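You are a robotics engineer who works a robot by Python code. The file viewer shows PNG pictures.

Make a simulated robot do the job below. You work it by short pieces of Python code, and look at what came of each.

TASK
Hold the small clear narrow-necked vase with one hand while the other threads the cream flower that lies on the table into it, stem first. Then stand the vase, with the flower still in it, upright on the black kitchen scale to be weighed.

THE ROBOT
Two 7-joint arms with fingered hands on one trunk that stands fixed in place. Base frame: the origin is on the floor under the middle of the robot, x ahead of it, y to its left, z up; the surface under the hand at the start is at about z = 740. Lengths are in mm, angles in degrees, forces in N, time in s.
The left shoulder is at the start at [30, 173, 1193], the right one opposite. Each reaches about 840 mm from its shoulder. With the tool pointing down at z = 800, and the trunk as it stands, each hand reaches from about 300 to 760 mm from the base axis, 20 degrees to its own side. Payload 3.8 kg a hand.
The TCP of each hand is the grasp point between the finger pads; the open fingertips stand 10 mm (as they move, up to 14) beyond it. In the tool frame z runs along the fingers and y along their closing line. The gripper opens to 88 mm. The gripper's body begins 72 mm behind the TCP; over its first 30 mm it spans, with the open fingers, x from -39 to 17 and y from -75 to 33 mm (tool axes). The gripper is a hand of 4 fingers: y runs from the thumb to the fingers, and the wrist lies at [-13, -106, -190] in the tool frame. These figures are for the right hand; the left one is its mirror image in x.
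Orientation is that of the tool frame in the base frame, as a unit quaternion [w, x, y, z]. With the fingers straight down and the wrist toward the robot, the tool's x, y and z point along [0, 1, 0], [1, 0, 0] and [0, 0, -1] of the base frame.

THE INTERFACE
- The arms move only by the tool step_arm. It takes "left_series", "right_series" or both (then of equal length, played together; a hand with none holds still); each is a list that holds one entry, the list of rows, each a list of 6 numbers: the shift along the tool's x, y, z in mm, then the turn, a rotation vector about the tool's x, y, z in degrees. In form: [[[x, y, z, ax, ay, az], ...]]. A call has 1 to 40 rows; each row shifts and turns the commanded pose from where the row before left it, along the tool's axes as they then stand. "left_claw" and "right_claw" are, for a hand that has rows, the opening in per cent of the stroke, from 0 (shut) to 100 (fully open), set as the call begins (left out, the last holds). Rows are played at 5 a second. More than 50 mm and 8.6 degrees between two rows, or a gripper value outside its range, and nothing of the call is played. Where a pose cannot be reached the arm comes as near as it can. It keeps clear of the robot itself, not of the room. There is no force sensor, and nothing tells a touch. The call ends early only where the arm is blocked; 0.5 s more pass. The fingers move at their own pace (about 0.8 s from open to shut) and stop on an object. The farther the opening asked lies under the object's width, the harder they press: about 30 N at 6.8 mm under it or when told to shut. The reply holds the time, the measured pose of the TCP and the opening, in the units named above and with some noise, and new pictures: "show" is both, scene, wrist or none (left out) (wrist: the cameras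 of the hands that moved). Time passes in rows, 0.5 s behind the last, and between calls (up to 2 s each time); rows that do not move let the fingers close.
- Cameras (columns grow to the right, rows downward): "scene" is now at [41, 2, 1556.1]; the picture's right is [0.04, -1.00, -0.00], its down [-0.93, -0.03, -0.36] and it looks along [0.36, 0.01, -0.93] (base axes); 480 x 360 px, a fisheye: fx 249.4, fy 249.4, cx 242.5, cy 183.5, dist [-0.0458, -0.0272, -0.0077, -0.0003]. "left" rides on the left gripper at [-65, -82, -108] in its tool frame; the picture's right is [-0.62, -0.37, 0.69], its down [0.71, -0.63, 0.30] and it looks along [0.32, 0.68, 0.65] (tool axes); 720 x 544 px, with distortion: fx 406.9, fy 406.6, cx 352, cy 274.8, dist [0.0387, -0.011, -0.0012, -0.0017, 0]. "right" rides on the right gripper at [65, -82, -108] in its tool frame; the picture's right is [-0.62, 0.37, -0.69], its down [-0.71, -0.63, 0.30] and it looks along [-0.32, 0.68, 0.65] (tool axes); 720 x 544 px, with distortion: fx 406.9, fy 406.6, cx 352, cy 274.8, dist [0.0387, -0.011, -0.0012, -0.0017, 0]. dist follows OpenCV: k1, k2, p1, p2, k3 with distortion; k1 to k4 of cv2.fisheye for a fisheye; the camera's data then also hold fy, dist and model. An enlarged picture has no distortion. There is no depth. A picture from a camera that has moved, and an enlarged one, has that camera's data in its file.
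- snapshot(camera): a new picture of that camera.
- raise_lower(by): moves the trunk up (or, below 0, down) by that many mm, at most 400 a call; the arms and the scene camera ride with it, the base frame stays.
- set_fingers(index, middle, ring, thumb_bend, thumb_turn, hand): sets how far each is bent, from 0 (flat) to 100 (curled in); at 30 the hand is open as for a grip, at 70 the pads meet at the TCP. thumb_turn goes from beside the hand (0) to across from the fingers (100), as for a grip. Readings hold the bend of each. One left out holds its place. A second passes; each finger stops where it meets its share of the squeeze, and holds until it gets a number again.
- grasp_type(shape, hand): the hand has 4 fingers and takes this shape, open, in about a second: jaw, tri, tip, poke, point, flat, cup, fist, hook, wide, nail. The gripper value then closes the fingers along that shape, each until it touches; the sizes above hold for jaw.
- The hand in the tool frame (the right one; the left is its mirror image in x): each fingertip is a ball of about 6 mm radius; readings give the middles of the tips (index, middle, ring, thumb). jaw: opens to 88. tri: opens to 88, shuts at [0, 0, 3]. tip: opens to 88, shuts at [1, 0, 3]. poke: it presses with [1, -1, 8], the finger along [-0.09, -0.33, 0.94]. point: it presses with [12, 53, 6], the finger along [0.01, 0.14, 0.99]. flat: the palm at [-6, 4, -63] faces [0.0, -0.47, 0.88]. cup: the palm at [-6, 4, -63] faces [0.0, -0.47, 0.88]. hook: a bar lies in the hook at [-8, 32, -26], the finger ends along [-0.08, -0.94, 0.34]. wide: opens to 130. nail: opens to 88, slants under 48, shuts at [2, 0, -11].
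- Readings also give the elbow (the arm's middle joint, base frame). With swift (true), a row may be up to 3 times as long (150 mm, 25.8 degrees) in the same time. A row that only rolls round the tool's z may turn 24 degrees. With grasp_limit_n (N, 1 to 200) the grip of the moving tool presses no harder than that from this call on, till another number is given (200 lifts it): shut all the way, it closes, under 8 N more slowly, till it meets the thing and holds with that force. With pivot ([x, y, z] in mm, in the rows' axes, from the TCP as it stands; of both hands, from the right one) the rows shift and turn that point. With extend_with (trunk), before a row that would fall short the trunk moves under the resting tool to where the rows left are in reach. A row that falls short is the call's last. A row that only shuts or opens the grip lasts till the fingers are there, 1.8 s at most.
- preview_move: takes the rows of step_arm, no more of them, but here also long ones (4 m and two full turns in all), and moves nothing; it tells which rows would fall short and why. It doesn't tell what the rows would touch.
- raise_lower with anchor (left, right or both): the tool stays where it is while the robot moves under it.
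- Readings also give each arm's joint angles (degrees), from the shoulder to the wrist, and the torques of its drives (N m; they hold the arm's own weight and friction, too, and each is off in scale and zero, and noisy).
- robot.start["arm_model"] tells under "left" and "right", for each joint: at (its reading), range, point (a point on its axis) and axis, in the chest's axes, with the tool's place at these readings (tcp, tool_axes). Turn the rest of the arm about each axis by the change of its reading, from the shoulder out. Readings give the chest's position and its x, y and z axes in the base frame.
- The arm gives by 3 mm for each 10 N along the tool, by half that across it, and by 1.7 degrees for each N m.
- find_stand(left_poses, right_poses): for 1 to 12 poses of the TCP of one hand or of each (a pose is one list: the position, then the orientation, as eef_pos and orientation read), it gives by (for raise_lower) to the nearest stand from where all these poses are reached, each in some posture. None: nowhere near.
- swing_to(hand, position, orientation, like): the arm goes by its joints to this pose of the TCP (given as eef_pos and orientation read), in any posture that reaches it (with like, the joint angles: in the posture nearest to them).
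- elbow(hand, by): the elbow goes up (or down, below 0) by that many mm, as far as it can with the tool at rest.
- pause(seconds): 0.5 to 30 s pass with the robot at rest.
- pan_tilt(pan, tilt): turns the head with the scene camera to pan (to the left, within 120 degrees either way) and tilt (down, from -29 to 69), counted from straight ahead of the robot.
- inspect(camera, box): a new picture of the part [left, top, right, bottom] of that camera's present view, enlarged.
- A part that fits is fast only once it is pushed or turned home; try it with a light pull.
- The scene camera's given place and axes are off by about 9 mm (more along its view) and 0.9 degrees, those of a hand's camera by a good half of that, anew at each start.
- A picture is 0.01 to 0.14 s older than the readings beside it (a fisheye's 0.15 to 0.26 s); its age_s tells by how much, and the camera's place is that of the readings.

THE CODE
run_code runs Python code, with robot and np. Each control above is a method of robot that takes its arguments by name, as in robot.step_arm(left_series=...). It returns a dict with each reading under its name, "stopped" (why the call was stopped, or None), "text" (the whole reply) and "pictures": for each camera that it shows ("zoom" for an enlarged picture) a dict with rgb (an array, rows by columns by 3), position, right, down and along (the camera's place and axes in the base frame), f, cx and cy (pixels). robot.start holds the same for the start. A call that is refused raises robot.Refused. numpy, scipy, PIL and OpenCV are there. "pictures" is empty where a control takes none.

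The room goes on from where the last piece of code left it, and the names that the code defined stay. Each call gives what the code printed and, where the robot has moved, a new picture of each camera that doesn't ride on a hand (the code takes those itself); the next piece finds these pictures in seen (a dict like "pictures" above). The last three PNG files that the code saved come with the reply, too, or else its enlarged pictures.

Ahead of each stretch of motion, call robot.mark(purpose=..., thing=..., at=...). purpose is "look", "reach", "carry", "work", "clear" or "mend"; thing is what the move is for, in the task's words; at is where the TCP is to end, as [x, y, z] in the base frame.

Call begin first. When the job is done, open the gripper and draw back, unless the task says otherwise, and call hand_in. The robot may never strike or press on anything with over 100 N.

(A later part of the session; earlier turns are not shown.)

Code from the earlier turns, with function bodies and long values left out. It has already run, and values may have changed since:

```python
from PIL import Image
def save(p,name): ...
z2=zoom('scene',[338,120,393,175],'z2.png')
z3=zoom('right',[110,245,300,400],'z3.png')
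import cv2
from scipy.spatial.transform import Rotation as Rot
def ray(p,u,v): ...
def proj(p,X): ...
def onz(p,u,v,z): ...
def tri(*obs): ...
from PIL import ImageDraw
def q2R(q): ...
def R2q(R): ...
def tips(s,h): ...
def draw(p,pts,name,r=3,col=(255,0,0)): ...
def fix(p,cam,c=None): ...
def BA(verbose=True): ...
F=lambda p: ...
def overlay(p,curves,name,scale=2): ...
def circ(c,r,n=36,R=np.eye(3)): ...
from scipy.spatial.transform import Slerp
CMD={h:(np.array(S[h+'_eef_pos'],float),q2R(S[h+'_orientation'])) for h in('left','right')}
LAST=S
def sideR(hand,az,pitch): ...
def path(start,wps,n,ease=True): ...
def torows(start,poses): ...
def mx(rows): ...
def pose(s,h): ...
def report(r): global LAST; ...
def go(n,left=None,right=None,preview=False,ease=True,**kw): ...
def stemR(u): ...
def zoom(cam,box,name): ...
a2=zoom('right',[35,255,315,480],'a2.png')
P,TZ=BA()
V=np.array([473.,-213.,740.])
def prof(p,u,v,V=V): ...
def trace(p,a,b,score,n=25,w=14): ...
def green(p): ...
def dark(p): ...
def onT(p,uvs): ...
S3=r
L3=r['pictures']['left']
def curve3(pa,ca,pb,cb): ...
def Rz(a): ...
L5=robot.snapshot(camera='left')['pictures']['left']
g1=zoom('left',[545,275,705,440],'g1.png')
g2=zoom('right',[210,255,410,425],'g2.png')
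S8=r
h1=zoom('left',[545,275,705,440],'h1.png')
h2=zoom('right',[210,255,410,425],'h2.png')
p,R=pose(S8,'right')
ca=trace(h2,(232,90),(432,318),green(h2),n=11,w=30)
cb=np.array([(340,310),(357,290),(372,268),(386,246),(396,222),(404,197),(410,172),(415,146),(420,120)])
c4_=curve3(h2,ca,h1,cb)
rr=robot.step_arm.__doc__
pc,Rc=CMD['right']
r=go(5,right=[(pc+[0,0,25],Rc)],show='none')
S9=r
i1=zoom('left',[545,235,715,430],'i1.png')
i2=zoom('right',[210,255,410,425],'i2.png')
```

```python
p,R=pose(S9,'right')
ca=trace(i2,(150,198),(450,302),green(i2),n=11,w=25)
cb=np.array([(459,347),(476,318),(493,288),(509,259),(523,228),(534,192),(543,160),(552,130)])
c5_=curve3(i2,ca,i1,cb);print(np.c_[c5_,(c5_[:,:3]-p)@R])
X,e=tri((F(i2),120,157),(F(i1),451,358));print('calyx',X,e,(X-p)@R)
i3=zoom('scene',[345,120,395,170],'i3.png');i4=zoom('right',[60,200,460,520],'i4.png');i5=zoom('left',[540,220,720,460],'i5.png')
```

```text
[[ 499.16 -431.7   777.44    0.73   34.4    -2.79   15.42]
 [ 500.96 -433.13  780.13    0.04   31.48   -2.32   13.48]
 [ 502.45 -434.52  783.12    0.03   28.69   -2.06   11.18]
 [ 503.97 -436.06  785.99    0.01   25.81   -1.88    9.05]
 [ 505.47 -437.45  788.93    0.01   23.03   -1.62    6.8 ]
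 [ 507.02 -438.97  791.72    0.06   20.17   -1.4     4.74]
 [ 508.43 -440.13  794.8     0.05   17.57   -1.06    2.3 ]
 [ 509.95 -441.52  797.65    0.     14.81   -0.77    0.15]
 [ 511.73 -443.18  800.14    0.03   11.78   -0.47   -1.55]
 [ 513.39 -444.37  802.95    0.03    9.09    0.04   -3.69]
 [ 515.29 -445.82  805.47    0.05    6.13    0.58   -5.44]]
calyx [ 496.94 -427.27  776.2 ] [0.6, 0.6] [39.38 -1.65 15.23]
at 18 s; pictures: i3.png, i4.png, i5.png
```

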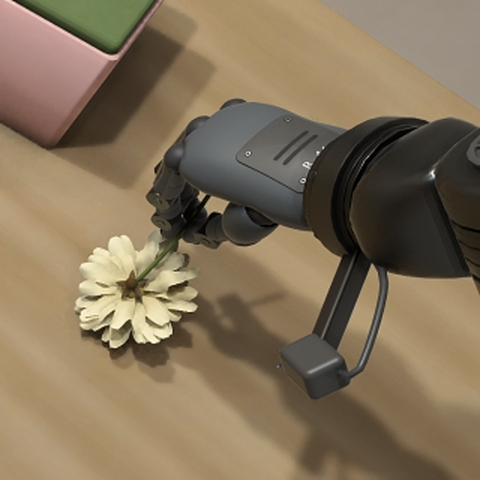

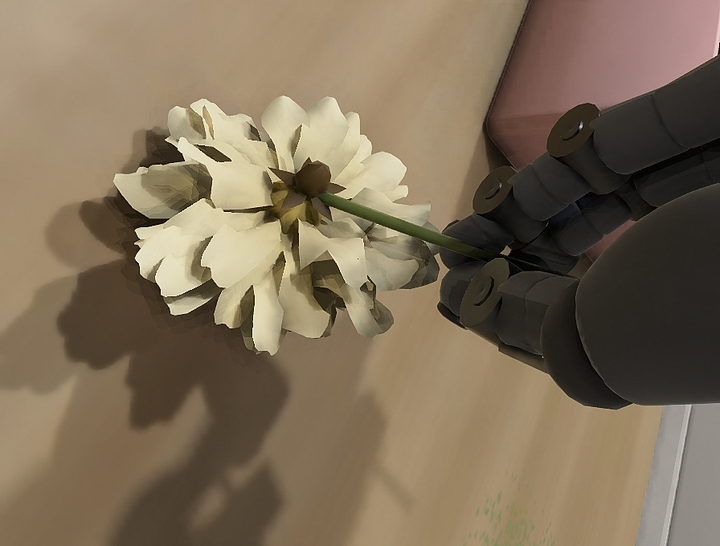

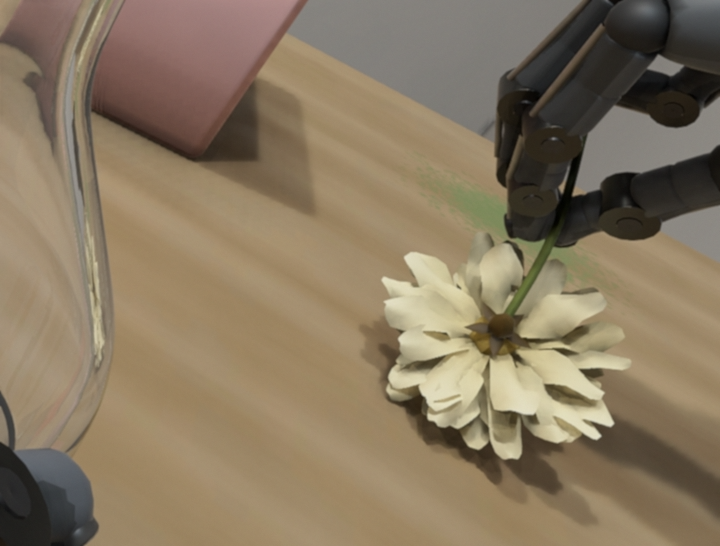

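```python
L9=robot.snapshot(camera='left')['pictures']['left'];L9['cam']='left'
def crop(p,b,s=3): return np.array(Image.fromarray(p['rgb'][b[1]:b[3],b[0]:b[2]]).resize(((b[2]-b[0])*s,(b[3]-b[1])*s),Image.BICUBIC))
b=(260,0,620,510)
A=[cv2.cvtColor(crop(x,b,2),cv2.COLOR_RGB2GRAY) for x in (L3,L5,L9)]
Image.fromarray(np.stack([A[1],A[2],A[2]],2)).save('cmp.png')
Image.fromarray(np.stack([A[0],A[1],A[1]],2)).save('cmp2.png')
```

```text
at 18 s; pictures: cmp.png, cmp2.png
```

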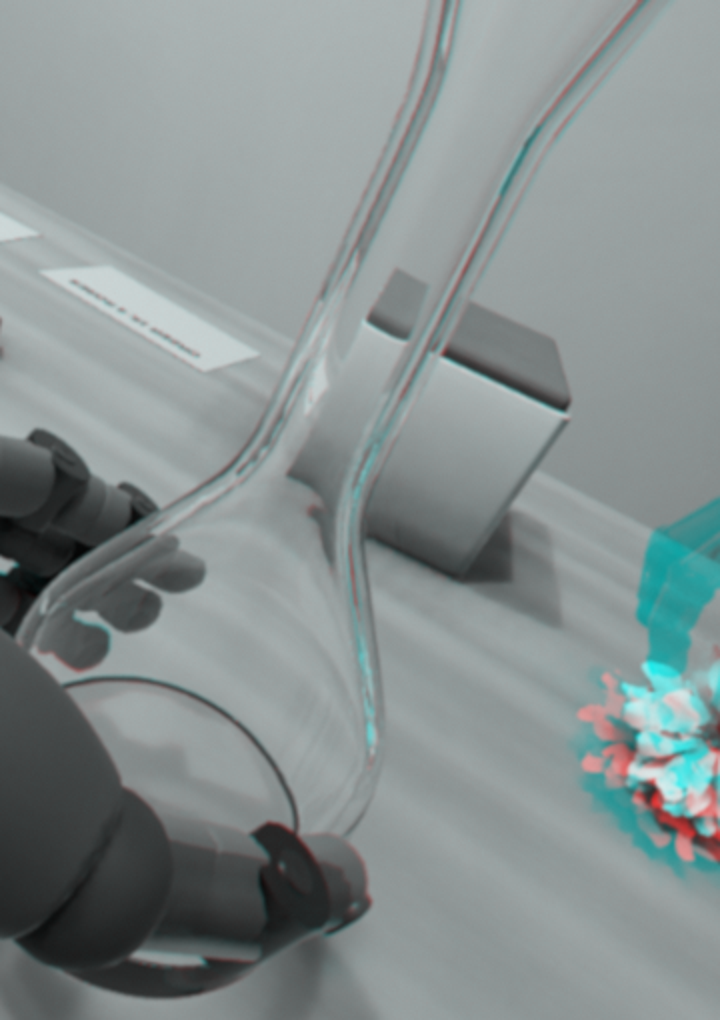

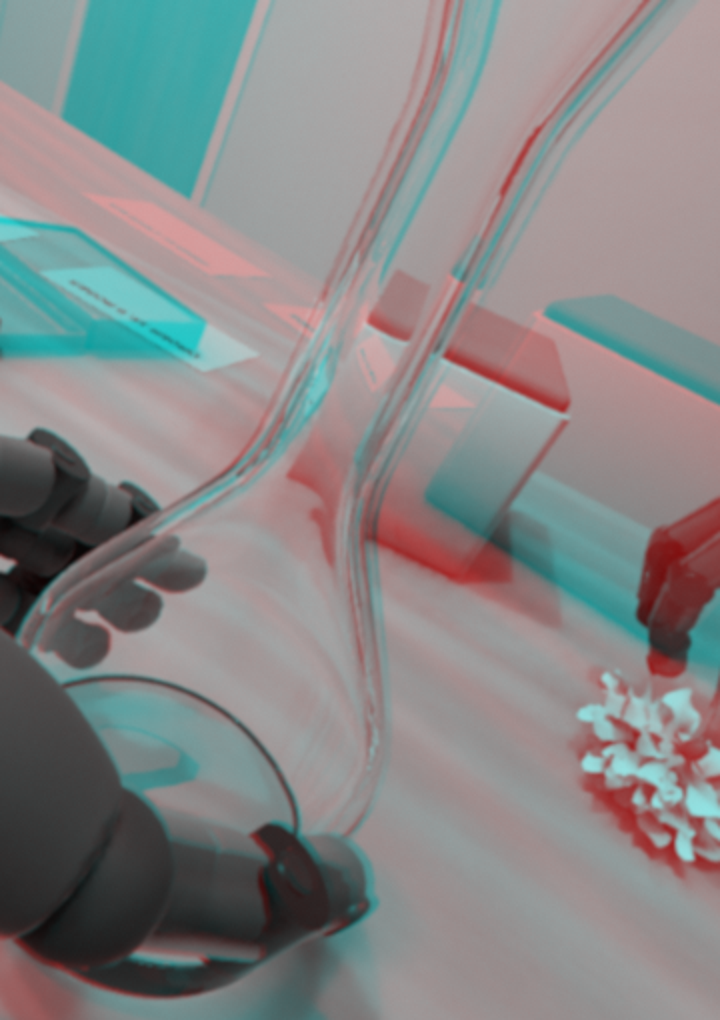

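```python
pc,Rc=CMD['right']
robot.mark(purpose='mend',thing='cream flower: lay the stem back and move over the bloom',at=[505,-425,820])
r=go(4,right=[(pc+[0,0,-27],Rc)],show='none')
r=robot.step_arm(right_series=[[[0]*6]*1],right_claw=60);report(r)
pc,Rc=CMD['right']
r=go(6,right=[(pc+[0,0,28],Rc),(np.array([503,-422,818.]),Rc@Rot.from_euler('y',9,degrees=True).as_matrix())],right_claw=100,show='none')
r=robot.grasp_type(shape='jaw',hand='right');report(r);S10=r
j1=zoom('left',[520,270,720,470],'j1.png');j2=zoom('right',[100,260,420,544],'j2.png');j3=zoom('scene',[335,120,395,175],'j3.png')
```

```text
right max row (np.float64(8.1), np.float64(0.0))
t 19.7 stopped None
left [ 471.2 -215.4  809.2] err [-3.02 -0.03  0.49] [-0.03 -0.13  0.03] open 56.7 bend [44.0, 43.0, 42.0, 46.0, 99.0] 
   tips [[-4.6, 33.5, 4.2], [9.1, 36.1, 3.2], [24.2, 38.2, 0.3], [0.6, -35.1, 2.2]] 
   q [-39.1, 104.1, -23.3, 84.0, -6.1, -70.0, 86.2] elbow [276.7, -36.5, 1154.7]
right [ 519.4 -451.3  775.2] err [-0.26  1.33 -0.19] [ 0.29  0.12 -0.35] open 0.0 bend [70.0, 71.0, 99.0, 70.0, 100.0] 
   tips [[6.8, 3.9, 3.1], [-6.9, 2.6, 3.1], [-21.6, -4.9, -52.4], [0.8, -3.1, 2.0]] 
   q [64.0, 73.7, 35.7, 71.1, -17.9, 14.4, -96.1] elbow [188.8, -454.7, 1158.9]
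t 20.8 stopped None
left [ 471.2 -215.3  809.1] err [-3.02  0.07  0.39] [-0.03 -0.13  0.03] open 56.7 bend [44.0, 43.0, 42.0, 46.0, 99.0] 
   tips [[-4.6, 33.5, 4.2], [9.1, 36.1, 3.2], [24.2, 38.2, 0.3], [0.6, -35.1, 2.2]] 
   q [-39.1, 104.1, -23.3, 84.0, -6.1, -70.0, 86.2] elbow [276.7, -36.5, 1154.7]
right [ 519.5 -451.4  775.4] err [-0.16  1.23  0.01] [ 0.19  0.17 -0.36] open 51.8 bend [46.0, 46.0, 95.0, 47.0, 99.0] 
   tips [[8.2, 31.9, 2.8], [-7.8, 31.8, 2.5], [-21.2, -6.3, -46.7], [0.3, -32.8, 3.2]] 
   q [64.0, 73.7, 35.7, 71.1, -17.9, 14.4, -96.1] elbow [188.8, -454.7, 1158.9]
right max row (np.float64(13.7), np.float64(2.9))
t 22.6 stopped None
left [ 471.1 -215.4  809.2] err [-3.12 -0.03  0.49] [-0.03 -0.13  0.03] open 56.7 bend [44.0, 43.0, 42.0, 46.0, 99.0] 
   tips [[-4.6, 33.5, 4.2], [9.1, 36.1, 3.2], [24.2, 38.2, 0.3], [0.6, -35.1, 2.2]] 
   q [-39.1, 104.1, -23.2, 84.0, -6.1, -70.0, 86.1] elbow [276.7, -36.5, 1154.7]
right [ 503.8 -422.2  818.9] err [ 0.8 -0.2  0.9] [-0.18  0.   -0.08] open 87.9 bend [30.0, 30.0, 95.0, 30.0, 97.0] 
   tips [[8.1, 49.8, 1.3], [-6.8, 50.0, 3.7], [-21.2, -6.3, -46.7], [0.3, -50.4, 1.3]] 
   q [61.8, 65.2, 32.7, 78.3, -11.9, 20.2, -90.1] elbow [191.5, -453.3, 1208.6]
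t 23.5 stopped None
left [ 471.2 -215.3  809.1] err [-3.02  0.07  0.39] [-0.03 -0.13  0.03] open 56.7 bend [44.0, 43.0, 42.0, 46.0, 99.0] 
   tips [[-4.6, 33.5, 4.2], [9.1, 36.1, 3.2], [24.2, 38.2, 0.3], [0.6, -35.1, 2.2]] 
   q [-39.1, 104.1, -23.2, 84.0, -6.1, -70.0, 86.1] elbow [276.7, -36.5, 1154.7]
right [ 504.1 -422.3  819. ] err [ 1.1 -0.3  1. ] [-0.18  0.   -0.08] open 87.9 bend [30.0, 30.0, 35.0, 30.0, 97.0] 
   tips [[5.1, 50.1, 1.7], [-9.3, 49.5, 2.7], [-24.2, 43.5, 1.6], [0.3, -50.4, 1.3]] 
   q [61.8, 65.2, 32.7, 78.2, -12.0, 20.2, -90.1] elbow [188.3, -454.4, 1205.5]
at 24 s; pictures: scene, j1.png, j2.png, j3.png
```

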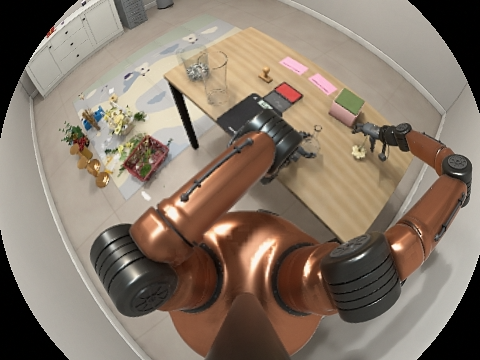

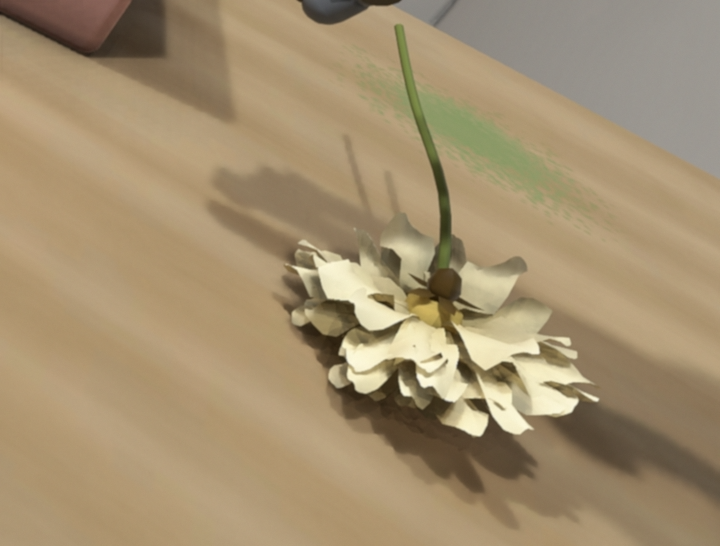

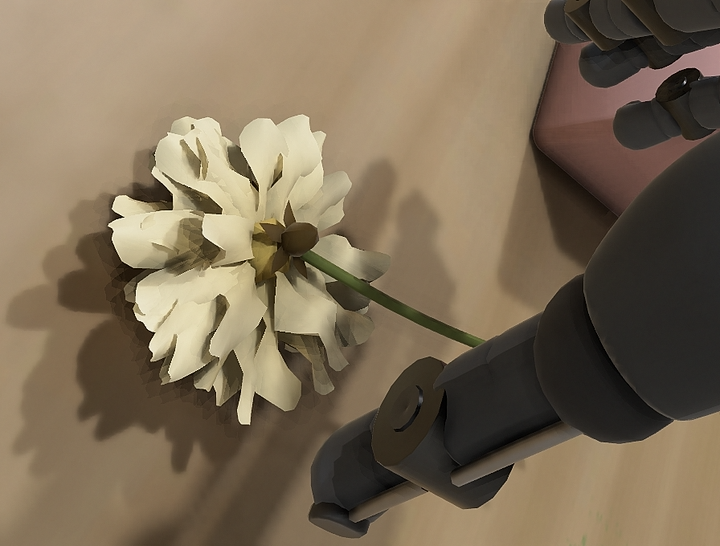

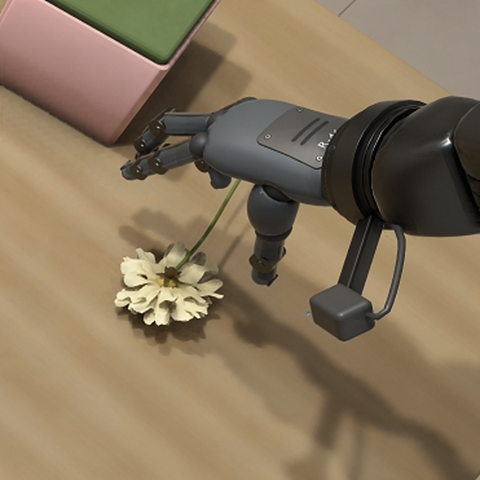

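```python
from scipy.spatial import HalfspaceIntersection, ConvexHull
Cn,e=tri((F(j1),446,284),(F(j2),300,238),(F(j3),171,274));print('calyx',Cn,e)
ca=trace(j2,(312,259),(472,340),green(j2),n=10,w=16)
cb=np.array([(443,268),(445,235),(445,210),(440,180),(430,150),(419,118),(410,85),(403,55),(399,26)])
sc=curve3(j2,ca,j1,cb);print(sc)
sc2=curve3(j3,[(185,260),(200,243),(213,224),(226,201),(238,182)],j1,cb);print(sc2)
# the tip: on the left camera's ray, as far from the calyx as before
o,d=ray(F(j1),399,26);Ltip=np.linalg.norm(P['tip']-P['calyx']);ts=np.linspace(330,500,1700);X=o+ts[:,None]*d
Tn=X[np.abs(np.linalg.norm(X-Cn,axis=1)-Ltip).argmin()];print('tip',Tn,Ltip)
az=lambda v:np.degrees(np.arctan2(v[1],v[0]))
yaw=az(Tn-Cn)-az(P['tip']-P['calyx']);print('yaw',yaw)
def moved(p):
    q=F(p);Q=Rz(yaw);q['position']=Q@(q['position']-P['calyx'])+Cn
    for k in('right','down','along'): q[k]=Q@q[k]
    return q
SIL=[(F(j1),[(287,265),(303,240),(398,213),(522,257),(570,338),(598,398),(573,414),(533,431),(480,436),(443,427),(333,386),(292,322)]),
(F(j2),[(112,200),(175,121),(210,117),(305,115),(325,135),(351,180),(389,260),(372,335),(333,391),(292,410),(245,424),(163,383),(133,310),(108,228)]),
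(F(j3),[(116,293),(124,258),(142,248),(180,243),(205,254),(222,281),(224,295),(206,318),(167,325),(150,323),(116,304)]),
(moved(a2),[(68,95),(160,30),(225,42),(325,65),(346,94),(367,158),(376,235),(348,295),(325,312),(262,352),(152,342),(73,268),(65,185)]),
(moved(z3),[(87,175),(140,116),(172,114),(285,127),(305,150),(336,205),(352,280),(335,320),(272,361),(183,354),(113,303),(98,240)]),
(moved(z2),[(66,237),(103,207),(116,208),(168,228),(178,252),(176,275),(142,295),(118,293),(92,288),(69,263)])]
H=[]
for q,pl in SIL:
    pl=np.array(pl,float);pl=pl[ConvexHull(pl).vertices];ds=[ray(q,*x)[1] for x in pl];m=np.mean(ds,0)
    for i in range(len(ds)):
        n=np.cross(ds[i],ds[(i+1)%len(ds)]);n/=np.linalg.norm(n)
        if n@m>0:n=-n
        H.append(np.r_[n,-n@q['position']])
H.append([0,0,-1,740]);H.append([0,0,1,-775]);H=np.array(H)
hv=HalfspaceIntersection(H,Cn-[0,0,10]).intersections
un=(Tn-Cn)*[1,1,0];un/=np.linalg.norm(un);B=np.stack([-un,np.cross([0,0,1],un),[0,0,1]],1);print('az',az(un))
loc=(hv-Cn*[1,1,0])@B
import matplotlib;matplotlib.use('Agg');import matplotlib.pyplot as plt
fig,ax=plt.subplots(1,3,figsize=(15,5))
for a,(i,j) in zip(ax,[(0,1),(1,2),(0,2)]):
    h=ConvexHull(loc[:,[i,j]]);v=np.r_[h.vertices,h.vertices[0]];a.plot(loc[v,i],loc[v,j]);a.plot(loc[:,i],loc[:,j],'.');a.set_aspect('equal');a.grid()
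    s=(np.r_[sc[:,:3],sc2[:,:3],[Tn]]-Cn*[1,1,0])@B;a.plot(s[:,i],s[:,j],'g.')
plt.tight_layout();plt.savefig('hull.png',dpi=90)
```

```text
calyx [ 492.64 -425.74  769.41] [1.2, 0.2, 1.0]
[[ 495.83 -430.71  767.99    3.4 ]
 [ 499.73 -433.75  768.24    0.23]
 [ 503.08 -436.75  769.37    0.  ]
 [ 506.42 -439.96  770.44    0.04]
 [ 509.92 -443.02  771.65    0.05]
 [ 513.55 -446.04  772.91    0.04]
 [ 517.51 -449.15  773.92    0.05]
 [ 521.77 -452.28  774.86    0.  ]
 [ 526.38 -455.41  775.7     0.06]
 [ 531.47 -458.47  776.48    0.  ]]
[[ 502.52 -436.62  768.83    0.01]
 [ 513.37 -446.29  772.44    0.07]
 [ 525.95 -455.14  775.66    0.07]
 [ 542.27 -465.14  777.91    0.08]
 [ 555.87 -474.28  779.78    0.02]]
tip [ 581.35 -489.26  787.05] 110.53207239571553
yaw 49.23952111121863
az -35.60477371512902
Traceback (most recent call last):
  File "code39", line 33, in <module>
    import matplotlib;matplotlib.use('Agg');import matplotlib.pyplot as plt
    ^^^^^^^^^^^^^^^^^
ModuleNotFoundError: No module named 'matplotlib'
at 24 s; pictures: none, as the robot has not moved
```

```python
im=Image.new('RGB',(1500,500),'white');dr=ImageDraw.Draw(im)
for k,(i,j) in enumerate([(0,1),(1,2),(0,2)]):
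    f=lambda a:(250+500*k+5.5*a[i],250-5.5*(a[j]-(760 if j==2 else 0)))
    for g in range(-40,41,10):
        dr.line([(250+500*k+5.5*g,0),(250+500*k+5.5*g,500)],fill=(220,220,220) if g else (150,150,150));dr.line([(500*k,250+5.5*g),(500*k+500,250+5.5*g)],fill=(220,220,220) if g else (150,150,150))
    h=ConvexHull(loc[:,[i,j]]);dr.line([f(loc[v]) for v in np.r_[h.vertices,h.vertices[0]]],fill='blue',width=2)
    for s in (np.r_[sc[:,:3],sc2[:,:3]]-Cn*[1,1,0])@B:
        x,y=f(s)
        if abs(s[i])<45: dr.ellipse([x-2,y-2,x+2,y+2],fill='green')
im.save('hull.png')
Hl=np.c_[H[:,:3]@B,H[:,3]+H[:,:3]@(Cn*[1,1,0])]
for x in (15,5,-5,-15,-25):
    row=[]
    for z in (744,748,752,756,760,764,768,772):
        ys=np.arange(-45,45,.25);ok=(np.c_[0*ys+x,ys,0*ys+z,0*ys+1]@Hl.T<=0).all(1)
        row.append((float(ys[ok].min()),float(ys[ok].max())) if ok.any() else None)
    print(x,row)
k1=zoom('left',[565,350,705,455],'k1.png');k2=zoom('right',[125,305,290,470],'k2.png')
```

```text
15 [(-17.0, 19.25), (-21.5, 20.5), (-24.25, 21.75), (-26.75, 22.75), (-28.5, 22.0), (-30.0, 20.25), (-31.75, 18.5), (-28.5, 16.5)]
5 [(-21.75, 22.25), (-24.5, 23.5), (-27.0, 24.75), (-29.5, 26.0), (-32.0, 27.25), (-33.5, 25.5), (-34.0, 23.0), (-28.75, 20.25)]
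-5 [(-24.0, 23.5), (-26.25, 26.5), (-28.75, 28.0), (-30.75, 26.75), (-32.25, 24.75), (-33.25, 21.75), (-34.25, 18.25), (-28.25, 14.5)]
-15 [(-23.75, 22.5), (-24.75, 24.5), (-25.75, 23.75), (-26.5, 22.5), (-27.25, 19.25), (-28.25, 15.75), (-29.0, 12.5), (-24.0, 8.75)]
-25 [(-17.75, 19.5), (-18.75, 19.0), (-19.75, 16.0), (-21.0, 13.25), (-22.0, 10.5), (-20.0, 7.75), (-14.5, 2.75), None]
at 24 s; pictures: hull.png, k1.png, k2.png
```

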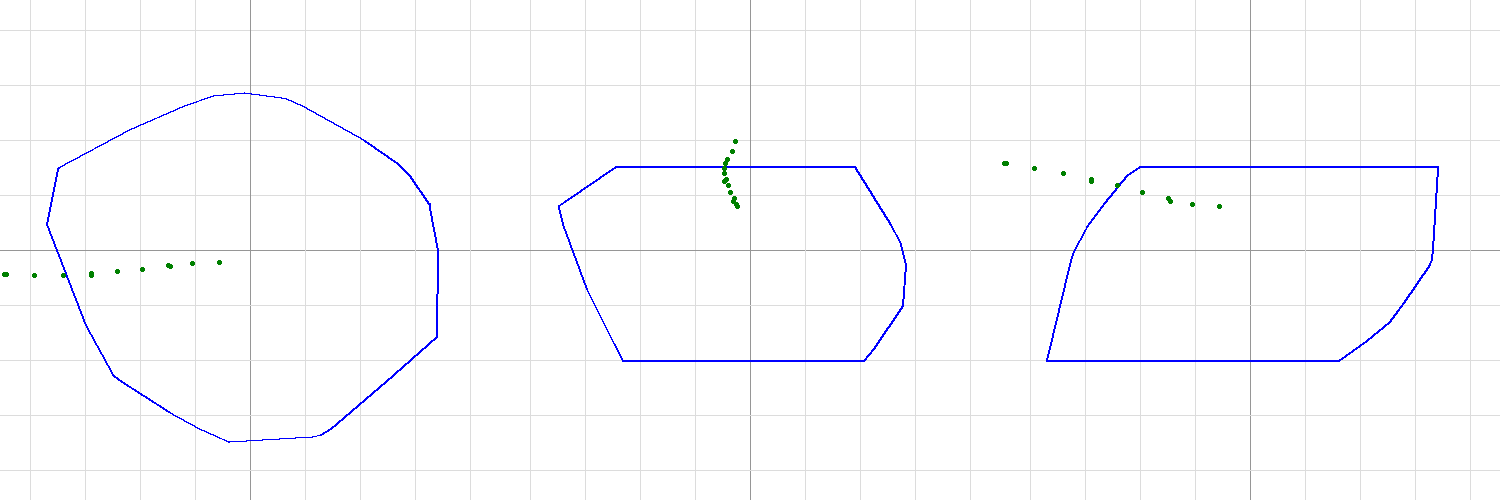

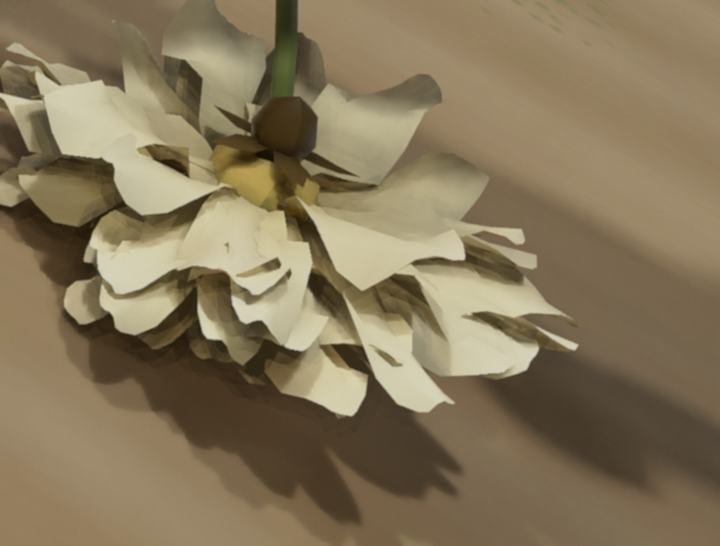

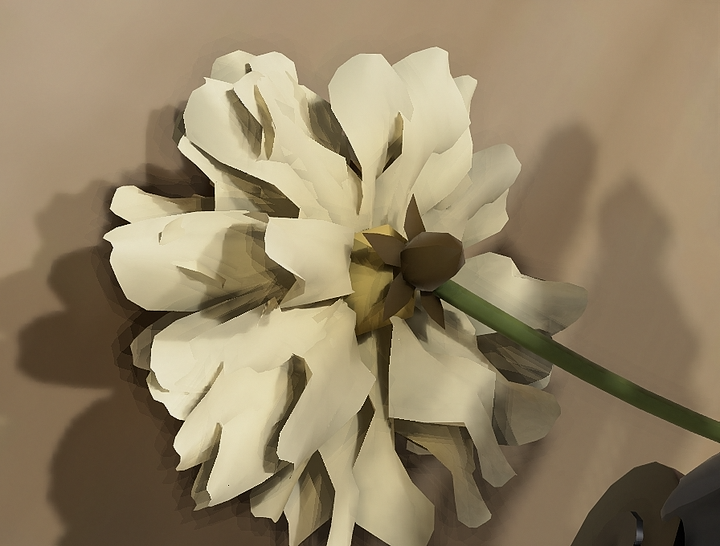

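```python
RH=stemR(un)
HC=Cn*[1,1,0]+B@np.array([0,-3.,0])
GH=HC+RH[:,0]*4+[0,0,758]
print(GH,RH)
robot.mark(purpose='mend',thing='cream flower: take it lightly by its head',at=[float(x) for x in GH])
er=pose(LAST,'right')[0]-CMD['right'][0]
r=go(8,right=[(GH+[2,0,30]-er*0.6,RH),(GH-er*0.6,RH)],show='none');S11=r
m1=zoom('left',[520,290,720,490],'m1.png');m2=zoom('right',[170,200,480,544],'m2.png')
```

```text
[ 487.64 -425.85  758.  ] [[-0.81  0.58  0.  ]
 [ 0.58  0.81  0.  ]
 [-0.    0.   -1.  ]]
right max row (np.float64(14.4), np.float64(3.4))
t 25.7 stopped None
left [ 471.2 -215.3  809.2] err [-3.02  0.07  0.49] [-0.03 -0.13  0.03] open 56.7 bend [44.0, 43.0, 42.0, 46.0, 99.0] 
   tips [[-4.6, 33.5, 4.2], [9.1, 36.1, 3.2], [24.2, 38.2, 0.3], [0.6, -35.1, 2.2]] 
   q [-39.1, 104.1, -23.2, 84.0, -6.1, -70.0, 86.1] elbow [276.7, -36.5, 1154.7]
right [ 485.6 -422.9  757.9] err [-1.38  2.77  0.5 ] [ 0.04  0.11 -0.14] open 87.9 bend [30.0, 30.0, 30.0, 30.0, 97.0] 
   tips [[5.1, 50.1, 1.7], [-9.3, 49.5, 2.7], [-23.2, 50.7, 0.0], [0.3, -50.4, 1.3]] 
   q [59.8, 79.5, 34.1, 54.4, -14.5, 45.3, -101.8] elbow [208.2, -438.5, 1130.6]
at 26 s; pictures: scene, m1.png, m2.png
```

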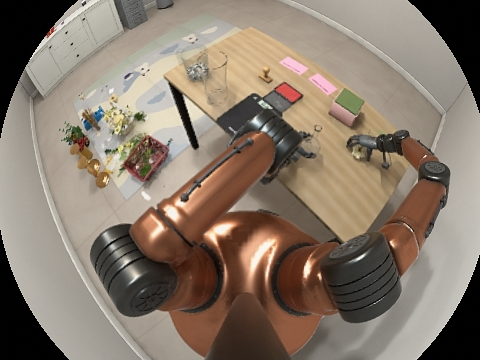

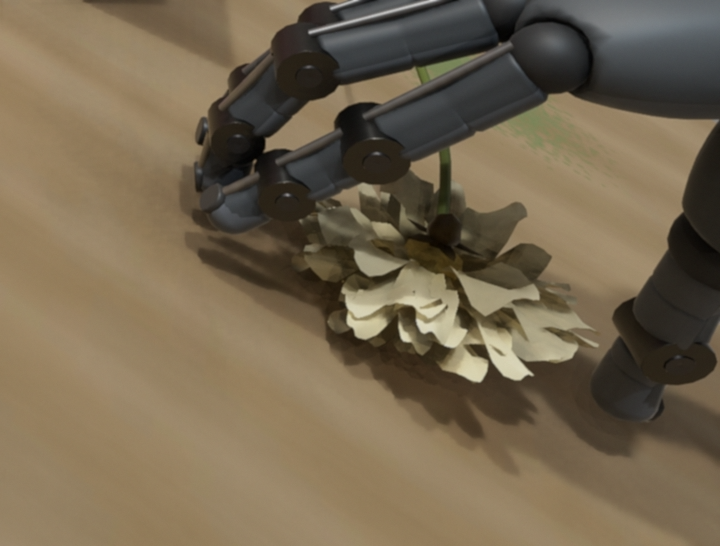

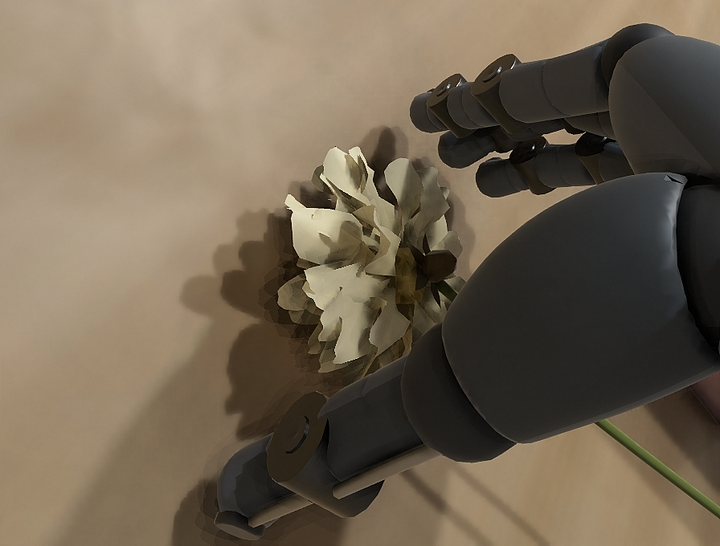

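```python
pc,Rc=CMD['right']
rows=[[-2.5,-1,0.5,0,0,0]]+[[0]*6]*7
r=robot.step_arm(right_series=[rows],right_claw=0,grasp_limit_n=5);CMD['right']=(pc+Rc@np.array(rows[0][:3]),Rc);report(r);S12=r
n1=zoom('left',[520,290,720,490],'n1.png');n2=zoom('right',[170,200,480,544],'n2.png')
```

```text
t 27.8 stopped None
left [ 471.2 -215.3  809.1] err [-3.02  0.07  0.39] [-0.03 -0.13  0.03] open 55.7 bend [45.0, 42.0, 41.0, 46.0, 100.0] 
   tips [[-5.3, 34.6, 3.9], [8.5, 36.6, 3.6], [22.4, 38.1, -1.0], [0.3, -35.1, 2.1]] 
   q [-39.1, 104.1, -23.2, 84.0, -6.1, -70.0, 86.1] elbow [276.7, -36.5, 1154.7]
right [ 487.1 -425.5  758. ] err [-1.33  2.44  1.1 ] [ 0.11 -0.04 -0.14] open 51.3 bend [47.0, 44.0, 50.0, 48.0, 99.0] 
   tips [[5.2, 30.9, 2.9], [-10.0, 34.4, 4.1], [-22.8, 27.7, 0.0], [0.8, -31.4, 1.6]] 
   q [59.5, 80.0, 34.2, 52.8, -14.5, 46.3, -102.1] elbow [209.2, -432.6, 1126.8]
at 28 s; pictures: scene, n1.png, n2.png
```

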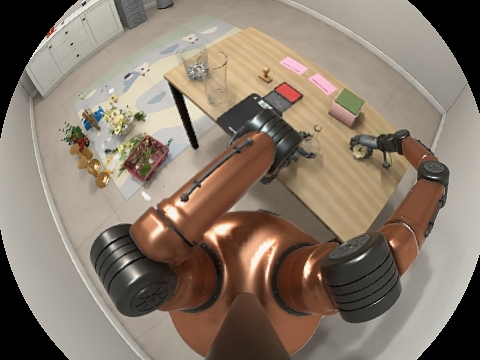

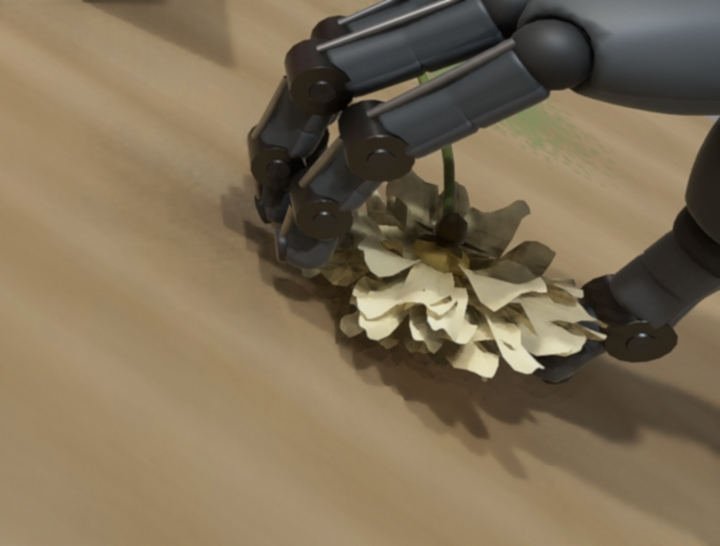

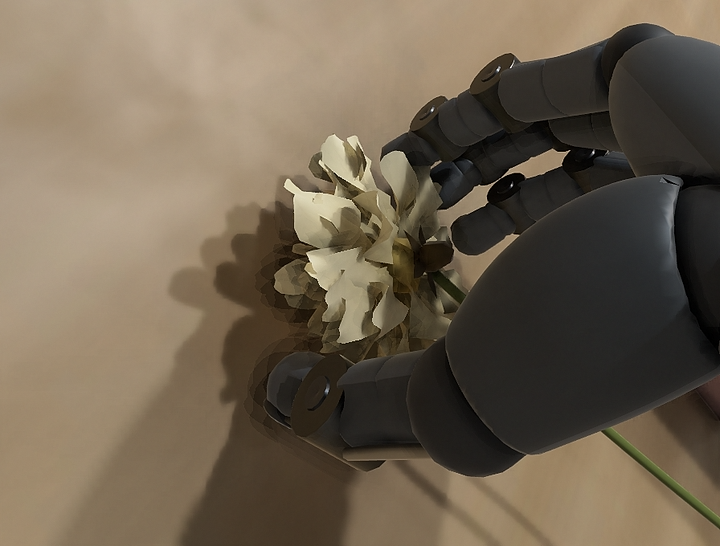

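```python
pc,Rc=CMD['right']
robot.mark(purpose='carry',thing='cream flower',at=[float(x) for x in pc+[0,0,40]])
r=go(5,right=[(pc+[0,0,40],Rc)],show='none');S13=r
o1=zoom('left',[520,230,720,450],'o1.png');o2=zoom('right',[170,200,480,544],'o2.png')
R13=robot.snapshot(camera='right')['pictures']['right'];R13['cam']='right';save(R13,'r13.png')
```

```text
right max row (np.float64(10.2), np.float64(0.0))
t 29.3 stopped None
left [ 471.2 -215.4  809.1] err [-3.02 -0.03  0.39] [-0.03 -0.13  0.03] open 57.8 bend [44.0, 42.0, 42.0, 45.0, 99.0] 
   tips [[-5.3, 34.6, 3.9], [10.0, 36.3, 4.0], [22.4, 38.1, -1.0], [-1.1, -35.2, 3.5]] 
   q [-39.1, 104.1, -23.2, 84.0, -6.1, -70.0, 86.1] elbow [276.7, -36.5, 1154.7]
right [ 489.1 -428.5  795.9] err [ 0.67 -0.56 -1.  ] [ 0.14  0.07 -0.29] open 42.3 bend [51.0, 49.0, 53.0, 51.0, 100.0] 
   tips [[5.0, 27.4, 3.1], [-10.6, 28.1, 2.6], [-22.8, 25.0, 0.9], [0.0, -24.9, 2.5]] 
   q [60.2, 73.6, 34.4, 59.7, -13.8, 45.6, -99.3] elbow [206.7, -443.4, 1164.6]
at 29 s; pictures: scene, o1.png, o2.png, r13.png
```

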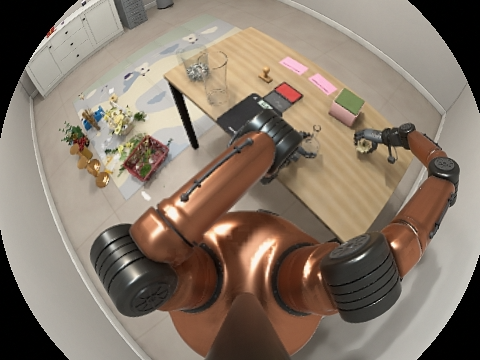

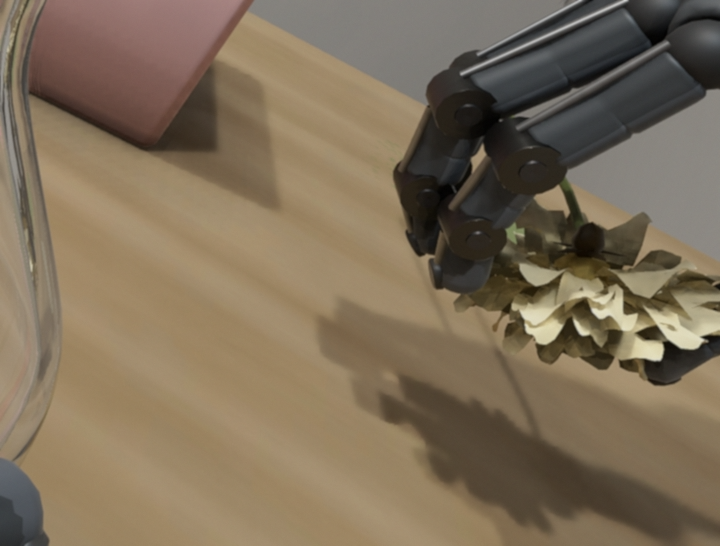

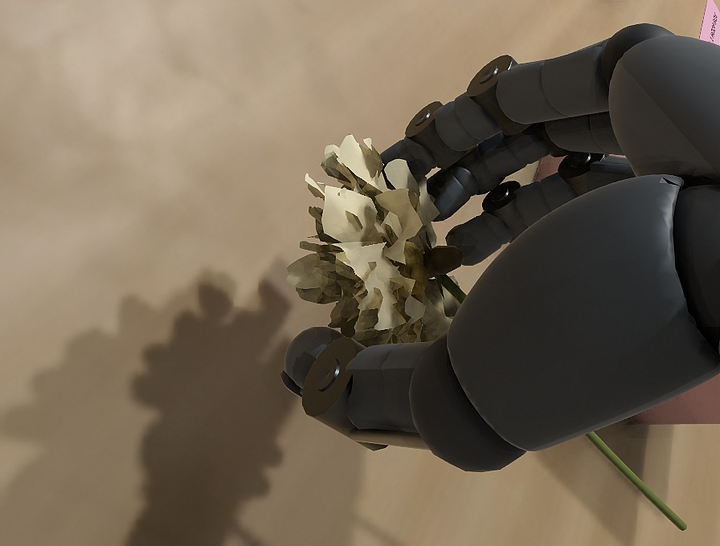

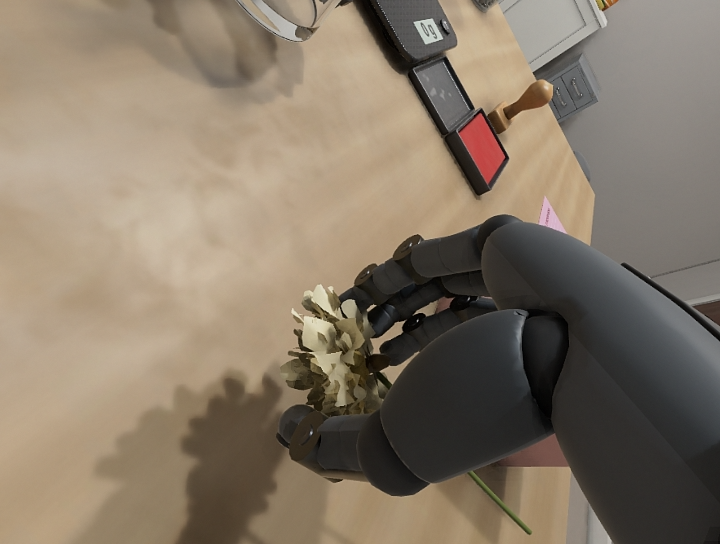

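```python
r=robot.pause(seconds=1.0);report(r);S14=r
p1=zoom('left',[520,230,720,450],'p1.png');p2=zoom('right',[170,200,480,544],'p2.png')
g=lambda p:cv2.cvtColor(p['rgb'],cv2.COLOR_RGB2GRAY)
Image.fromarray(np.stack([g(o2),g(p2),g(p2)],2)).save('cmp.png')
```

```text
t 30.3 stopped None
left [ 471.2 -215.4  809.1] err [-3.02 -0.03  0.39] [-0.03 -0.13  0.03] open 57.5 bend [44.0, 43.0, 42.0, 45.0, 99.0] 
   tips [[-5.3, 34.6, 3.9], [10.0, 36.3, 4.0], [23.0, 36.2, -0.4], [-1.1, -35.2, 3.5]] 
   q [-39.1, 104.1, -23.2, 84.0, -6.1, -70.0, 86.1] elbow [276.7, -36.5, 1154.7]
right [ 489.1 -428.4  795.7] err [ 0.67 -0.46 -1.2 ] [ 0.14  0.07 -0.25] open 39.4 bend [53.0, 50.0, 55.0, 53.0, 100.0] 
   tips [[4.6, 25.5, 2.6], [-10.4, 29.1, 3.7], [-23.1, 21.7, 1.4], [0.7, -25.7, 1.8]] 
   q [60.2, 73.6, 34.4, 59.7, -13.9, 45.6, -99.3] elbow [206.7, -443.4, 1164.6]
at 30 s; pictures: scene, p1.png, p2.png, cmp.png
```

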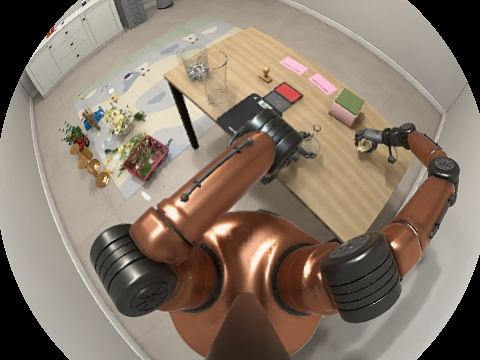

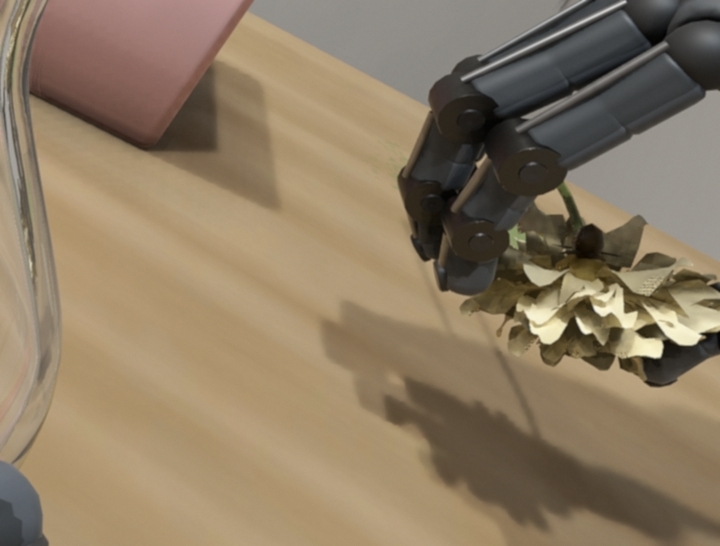

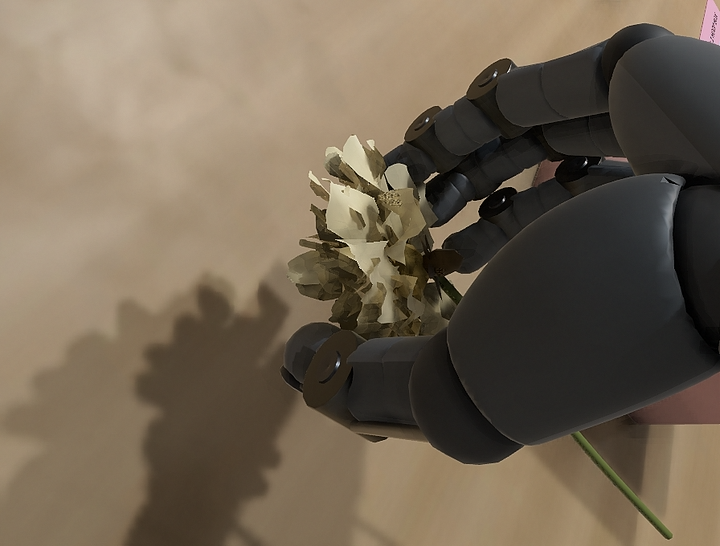

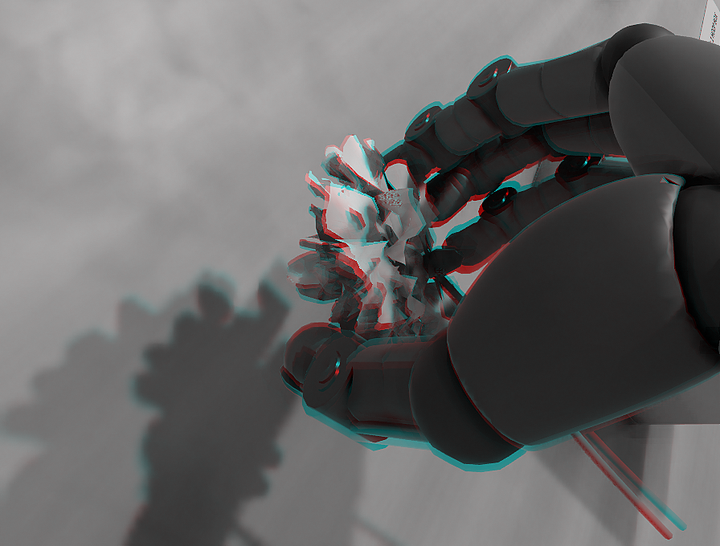

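```python
p,R=pose(S14,'right')
C14,e=tri((F(p2),442,262),(F(p1),590,241));print('calyx',C14,e,(C14-p)@R)
def tipfrom(pic,uv,C,L=110.5):
    o,d=ray(F(pic),*uv);b=(C-o)@d;h2=np.linalg.norm(C-o)**2-b*b;return o+d*(b+np.sqrt(L*L-h2))
T14=tipfrom(p2,(669,538),C14);print('tip',T14,(T14-p)@R)
q1=zoom('scene',[296,115,336,165],'q1.png');q2=zoom('left',[260,0,620,500],'q2.png');q3=zoom('right',[200,0,400,100],'q3.png')
pl3,Rl3=pose(S3,'left');pl,Rl=pose(S14,'left')
def vase_pred(h): return pl+Rl@(Rl3.T@(V+[0,0,h]-pl3))
print(vase_pred(151),proj(F(q1),vase_pred(151)))
```

```text
calyx [ 495.65 -429.87  811.18] [0.5, 0.5] [ -6.13   2.66 -15.49]
tip [ 582.38 -498.15  806.1 ] [-116.43   -1.88  -10.69]
[ 471.76 -212.24  922.1 ] [[261.53 156.05]]
at 30 s; pictures: q1.png, q2.png, q3.png
```

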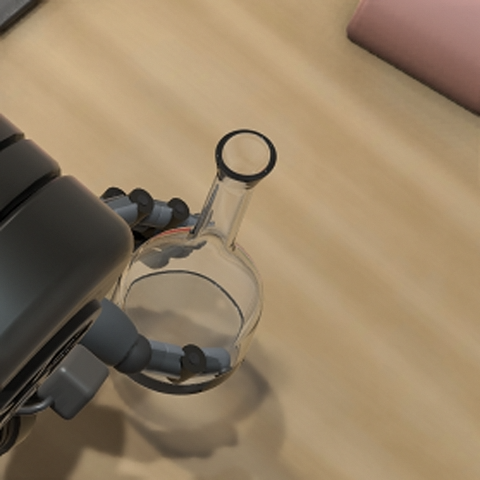

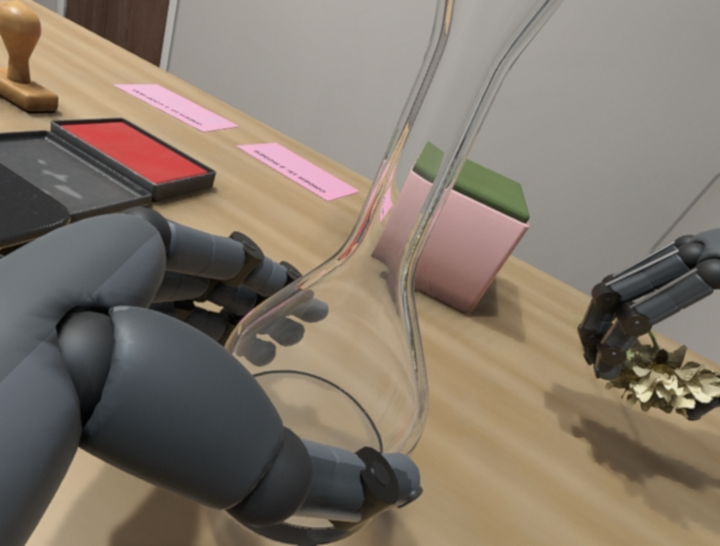

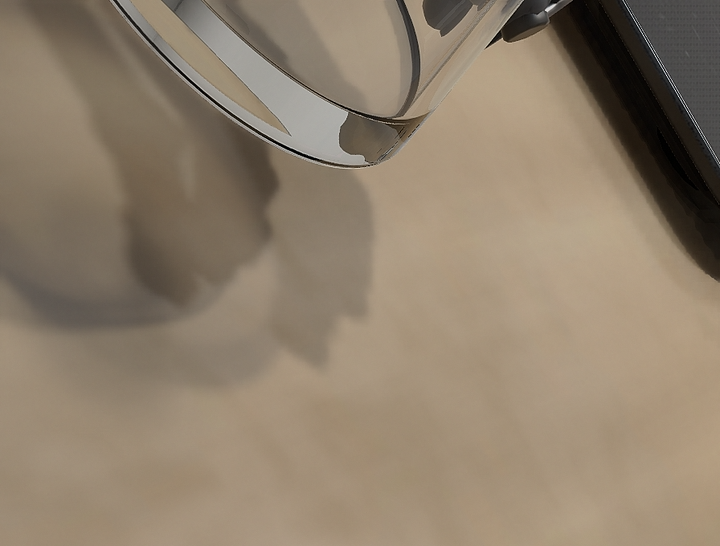

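```python
M=onz(F(q1),246.5,156,922);print('mouth',M)
Tt=(T14-p)@R;Ct=(C14-p)@R
def align(a,b):
    a=a/np.linalg.norm(a);b=b/np.linalg.norm(b);v=np.cross(a,b);s=np.linalg.norm(v)
    return Rot.from_rotvec(v/s*np.arctan2(s,a@b)).as_matrix() if s>1e-9 else np.eye(3)
for azr in (70,85):
    RI=sideR('right',azr,0);RI=align(RI@(Tt-Ct),np.array([0,0,-1.]))@RI
    hover=M+[0,0,22]-RI@Tt
    pc,Rc=CMD['right'];sl=Slerp([0,1],Rot.from_matrix([Rc,RI]))
    wr=[(np.array([483,-385,925.]),sl(0.42).as_matrix()),(hover+[2,-62,-4],sl(0.88).as_matrix()),(hover,RI)]
    ps=path(CMD['right'],wr,20);print(azr,np.degrees(Rot.from_matrix(Rc.T@RI).magnitude()),hover)
    print(np.array([pp+RR_@Tt for pp,RR_ in ps]).T.round())
    go(20,right=wr,preview=True)
    go(28,right=wr+[(hover-[0,0,95],RI)],preview=True)
```

```text
mouth [ 471.71 -206.17  922.  ]
70 108.53131316437398 [ 474.37 -190.39 1059.83]
[[ 580.  577.  573.  569.  564.  558.  551.  544.  536.  528.  520.  512.
   504.  497.  491.  486.  481.  477.  474.  472.]
 [-500. -501. -502. -502. -500. -495. -488. -479. -468. -453. -433. -411.
  -385. -358. -331. -304. -279. -252. -227. -206.]
 [ 812.  818.  824.  830.  837.  845.  853.  861.  870.  881.  895.  910.
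   923.  934.  941.  945.  945.  945.  944.  944.]]
right max row (np.float64(28.2), np.float64(7.0))
every row is in reach
right fingertips at the last pose, as now bent (base frame): [[499.0, -195.0, 1067.0], [502.0, -196.0, 1052.0], [496.0, -197.0, 1039.0], [452.0, -179.0, 1061.0]]
right max row (np.float64(26.8), np.float64(5.7))
every row is in reach
right fingertips at the last pose, as now bent (base frame): [[499.0, -195.0, 971.0], [502.0, -196.0, 956.0], [496.0, -198.0, 943.0], [451.0, -179.0, 965.0]]
85 101.23355851367235 [ 470.2  -190.24 1059.83]
[[ 580.  578.  575.  572.  567.  562.  556.  549.  542.  534.  526.  517.
   509.  501.  494.  488.  483.  478.  475.  472.]
 [-499. -500. -501. -499. -496. -491. -484. -474. -463. -448. -428. -406.
  -381. -355. -328. -302. -277. -251. -227. -206.]
 [ 812.  817.  823.  829.  836.  844.  852.  860.  869.  880.  894.  909.
   922.  933.  941.  945.  945.  945.  944.  944.]]
right max row (np.float64(28.3), np.float64(6.5))
every row is in reach
right fingertips at the last pose, as now bent (base frame): [[495.0, -188.0, 1066.0], [499.0, -188.0, 1052.0], [493.0, -191.0, 1038.0], [445.0, -185.0, 1060.0]]
right max row (np.float64(28.8), np.float64(5.4))
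every row is in reach
right fingertips at the last pose, as now bent (base frame): [[495.0, -188.0, 971.0], [499.0, -188.0, 957.0], [493.0, -192.0, 943.0], [446.0, -185.0, 965.0]]
at 30 s; pictures: scene
```

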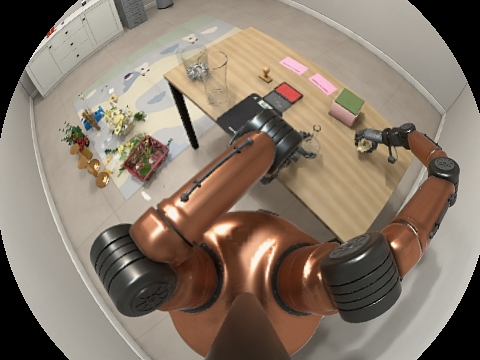

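```python
RI=sideR('right',80,0);RI=align(RI@(Tt-Ct),np.array([0,0,-1.]))@RI
hover=M+[0,0,22]-RI@Tt
pc,Rc=CMD['right'];sl=Slerp([0,1],Rot.from_matrix([Rc,RI]))
wr=[(np.array([483,-385,925.]),sl(0.42).as_matrix()),(hover+[2,-62,-4],sl(0.88).as_matrix()),(hover,RI)]
robot.mark(purpose='carry',thing='cream flower, stem down over the vase',at=[float(x) for x in hover])
r=go(18,right=wr,grasp_limit_n=2,show='none');S15=r
R15=robot.snapshot(camera='right')['pictures']['right'];R15['cam']='right';save(R15,'r15.png')
s1=zoom('scene',[290,85,370,165],'s1.png')
```

```text
right max row (np.float64(31.4), np.float64(7.4))
t 34.3 stopped None
left [ 471.2 -215.3  809.1] err [-3.02  0.07  0.39] [-0.03 -0.13  0.03] open 57.5 bend [44.0, 42.0, 42.0, 45.0, 99.0] 
   tips [[-5.3, 34.6, 3.9], [9.3, 36.1, 2.7], [23.0, 36.2, -0.4], [-0.3, -35.2, 2.8]] 
   q [-39.1, 104.1, -23.2, 84.0, -6.1, -70.0, 86.1] elbow [276.7, -36.5, 1154.7]
right [ 471.3 -189.3 1059.6] err [-0.29  0.86 -0.23] [ 0.23 -0.01 -0.27] open 40.0 bend [53.0, 50.0, 55.0, 53.0, 100.0] 
   tips [[4.6, 25.5, 2.6], [-8.3, 28.2, 2.6], [-23.1, 21.7, 1.4], [0.7, -25.7, 1.8]] 
   q [86.2, 75.4, 65.7, 117.7, 49.2, 18.8, -69.7] elbow [82.2, -489.6, 1148.0]
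at 34 s; pictures: scene, r15.png, s1.png
```

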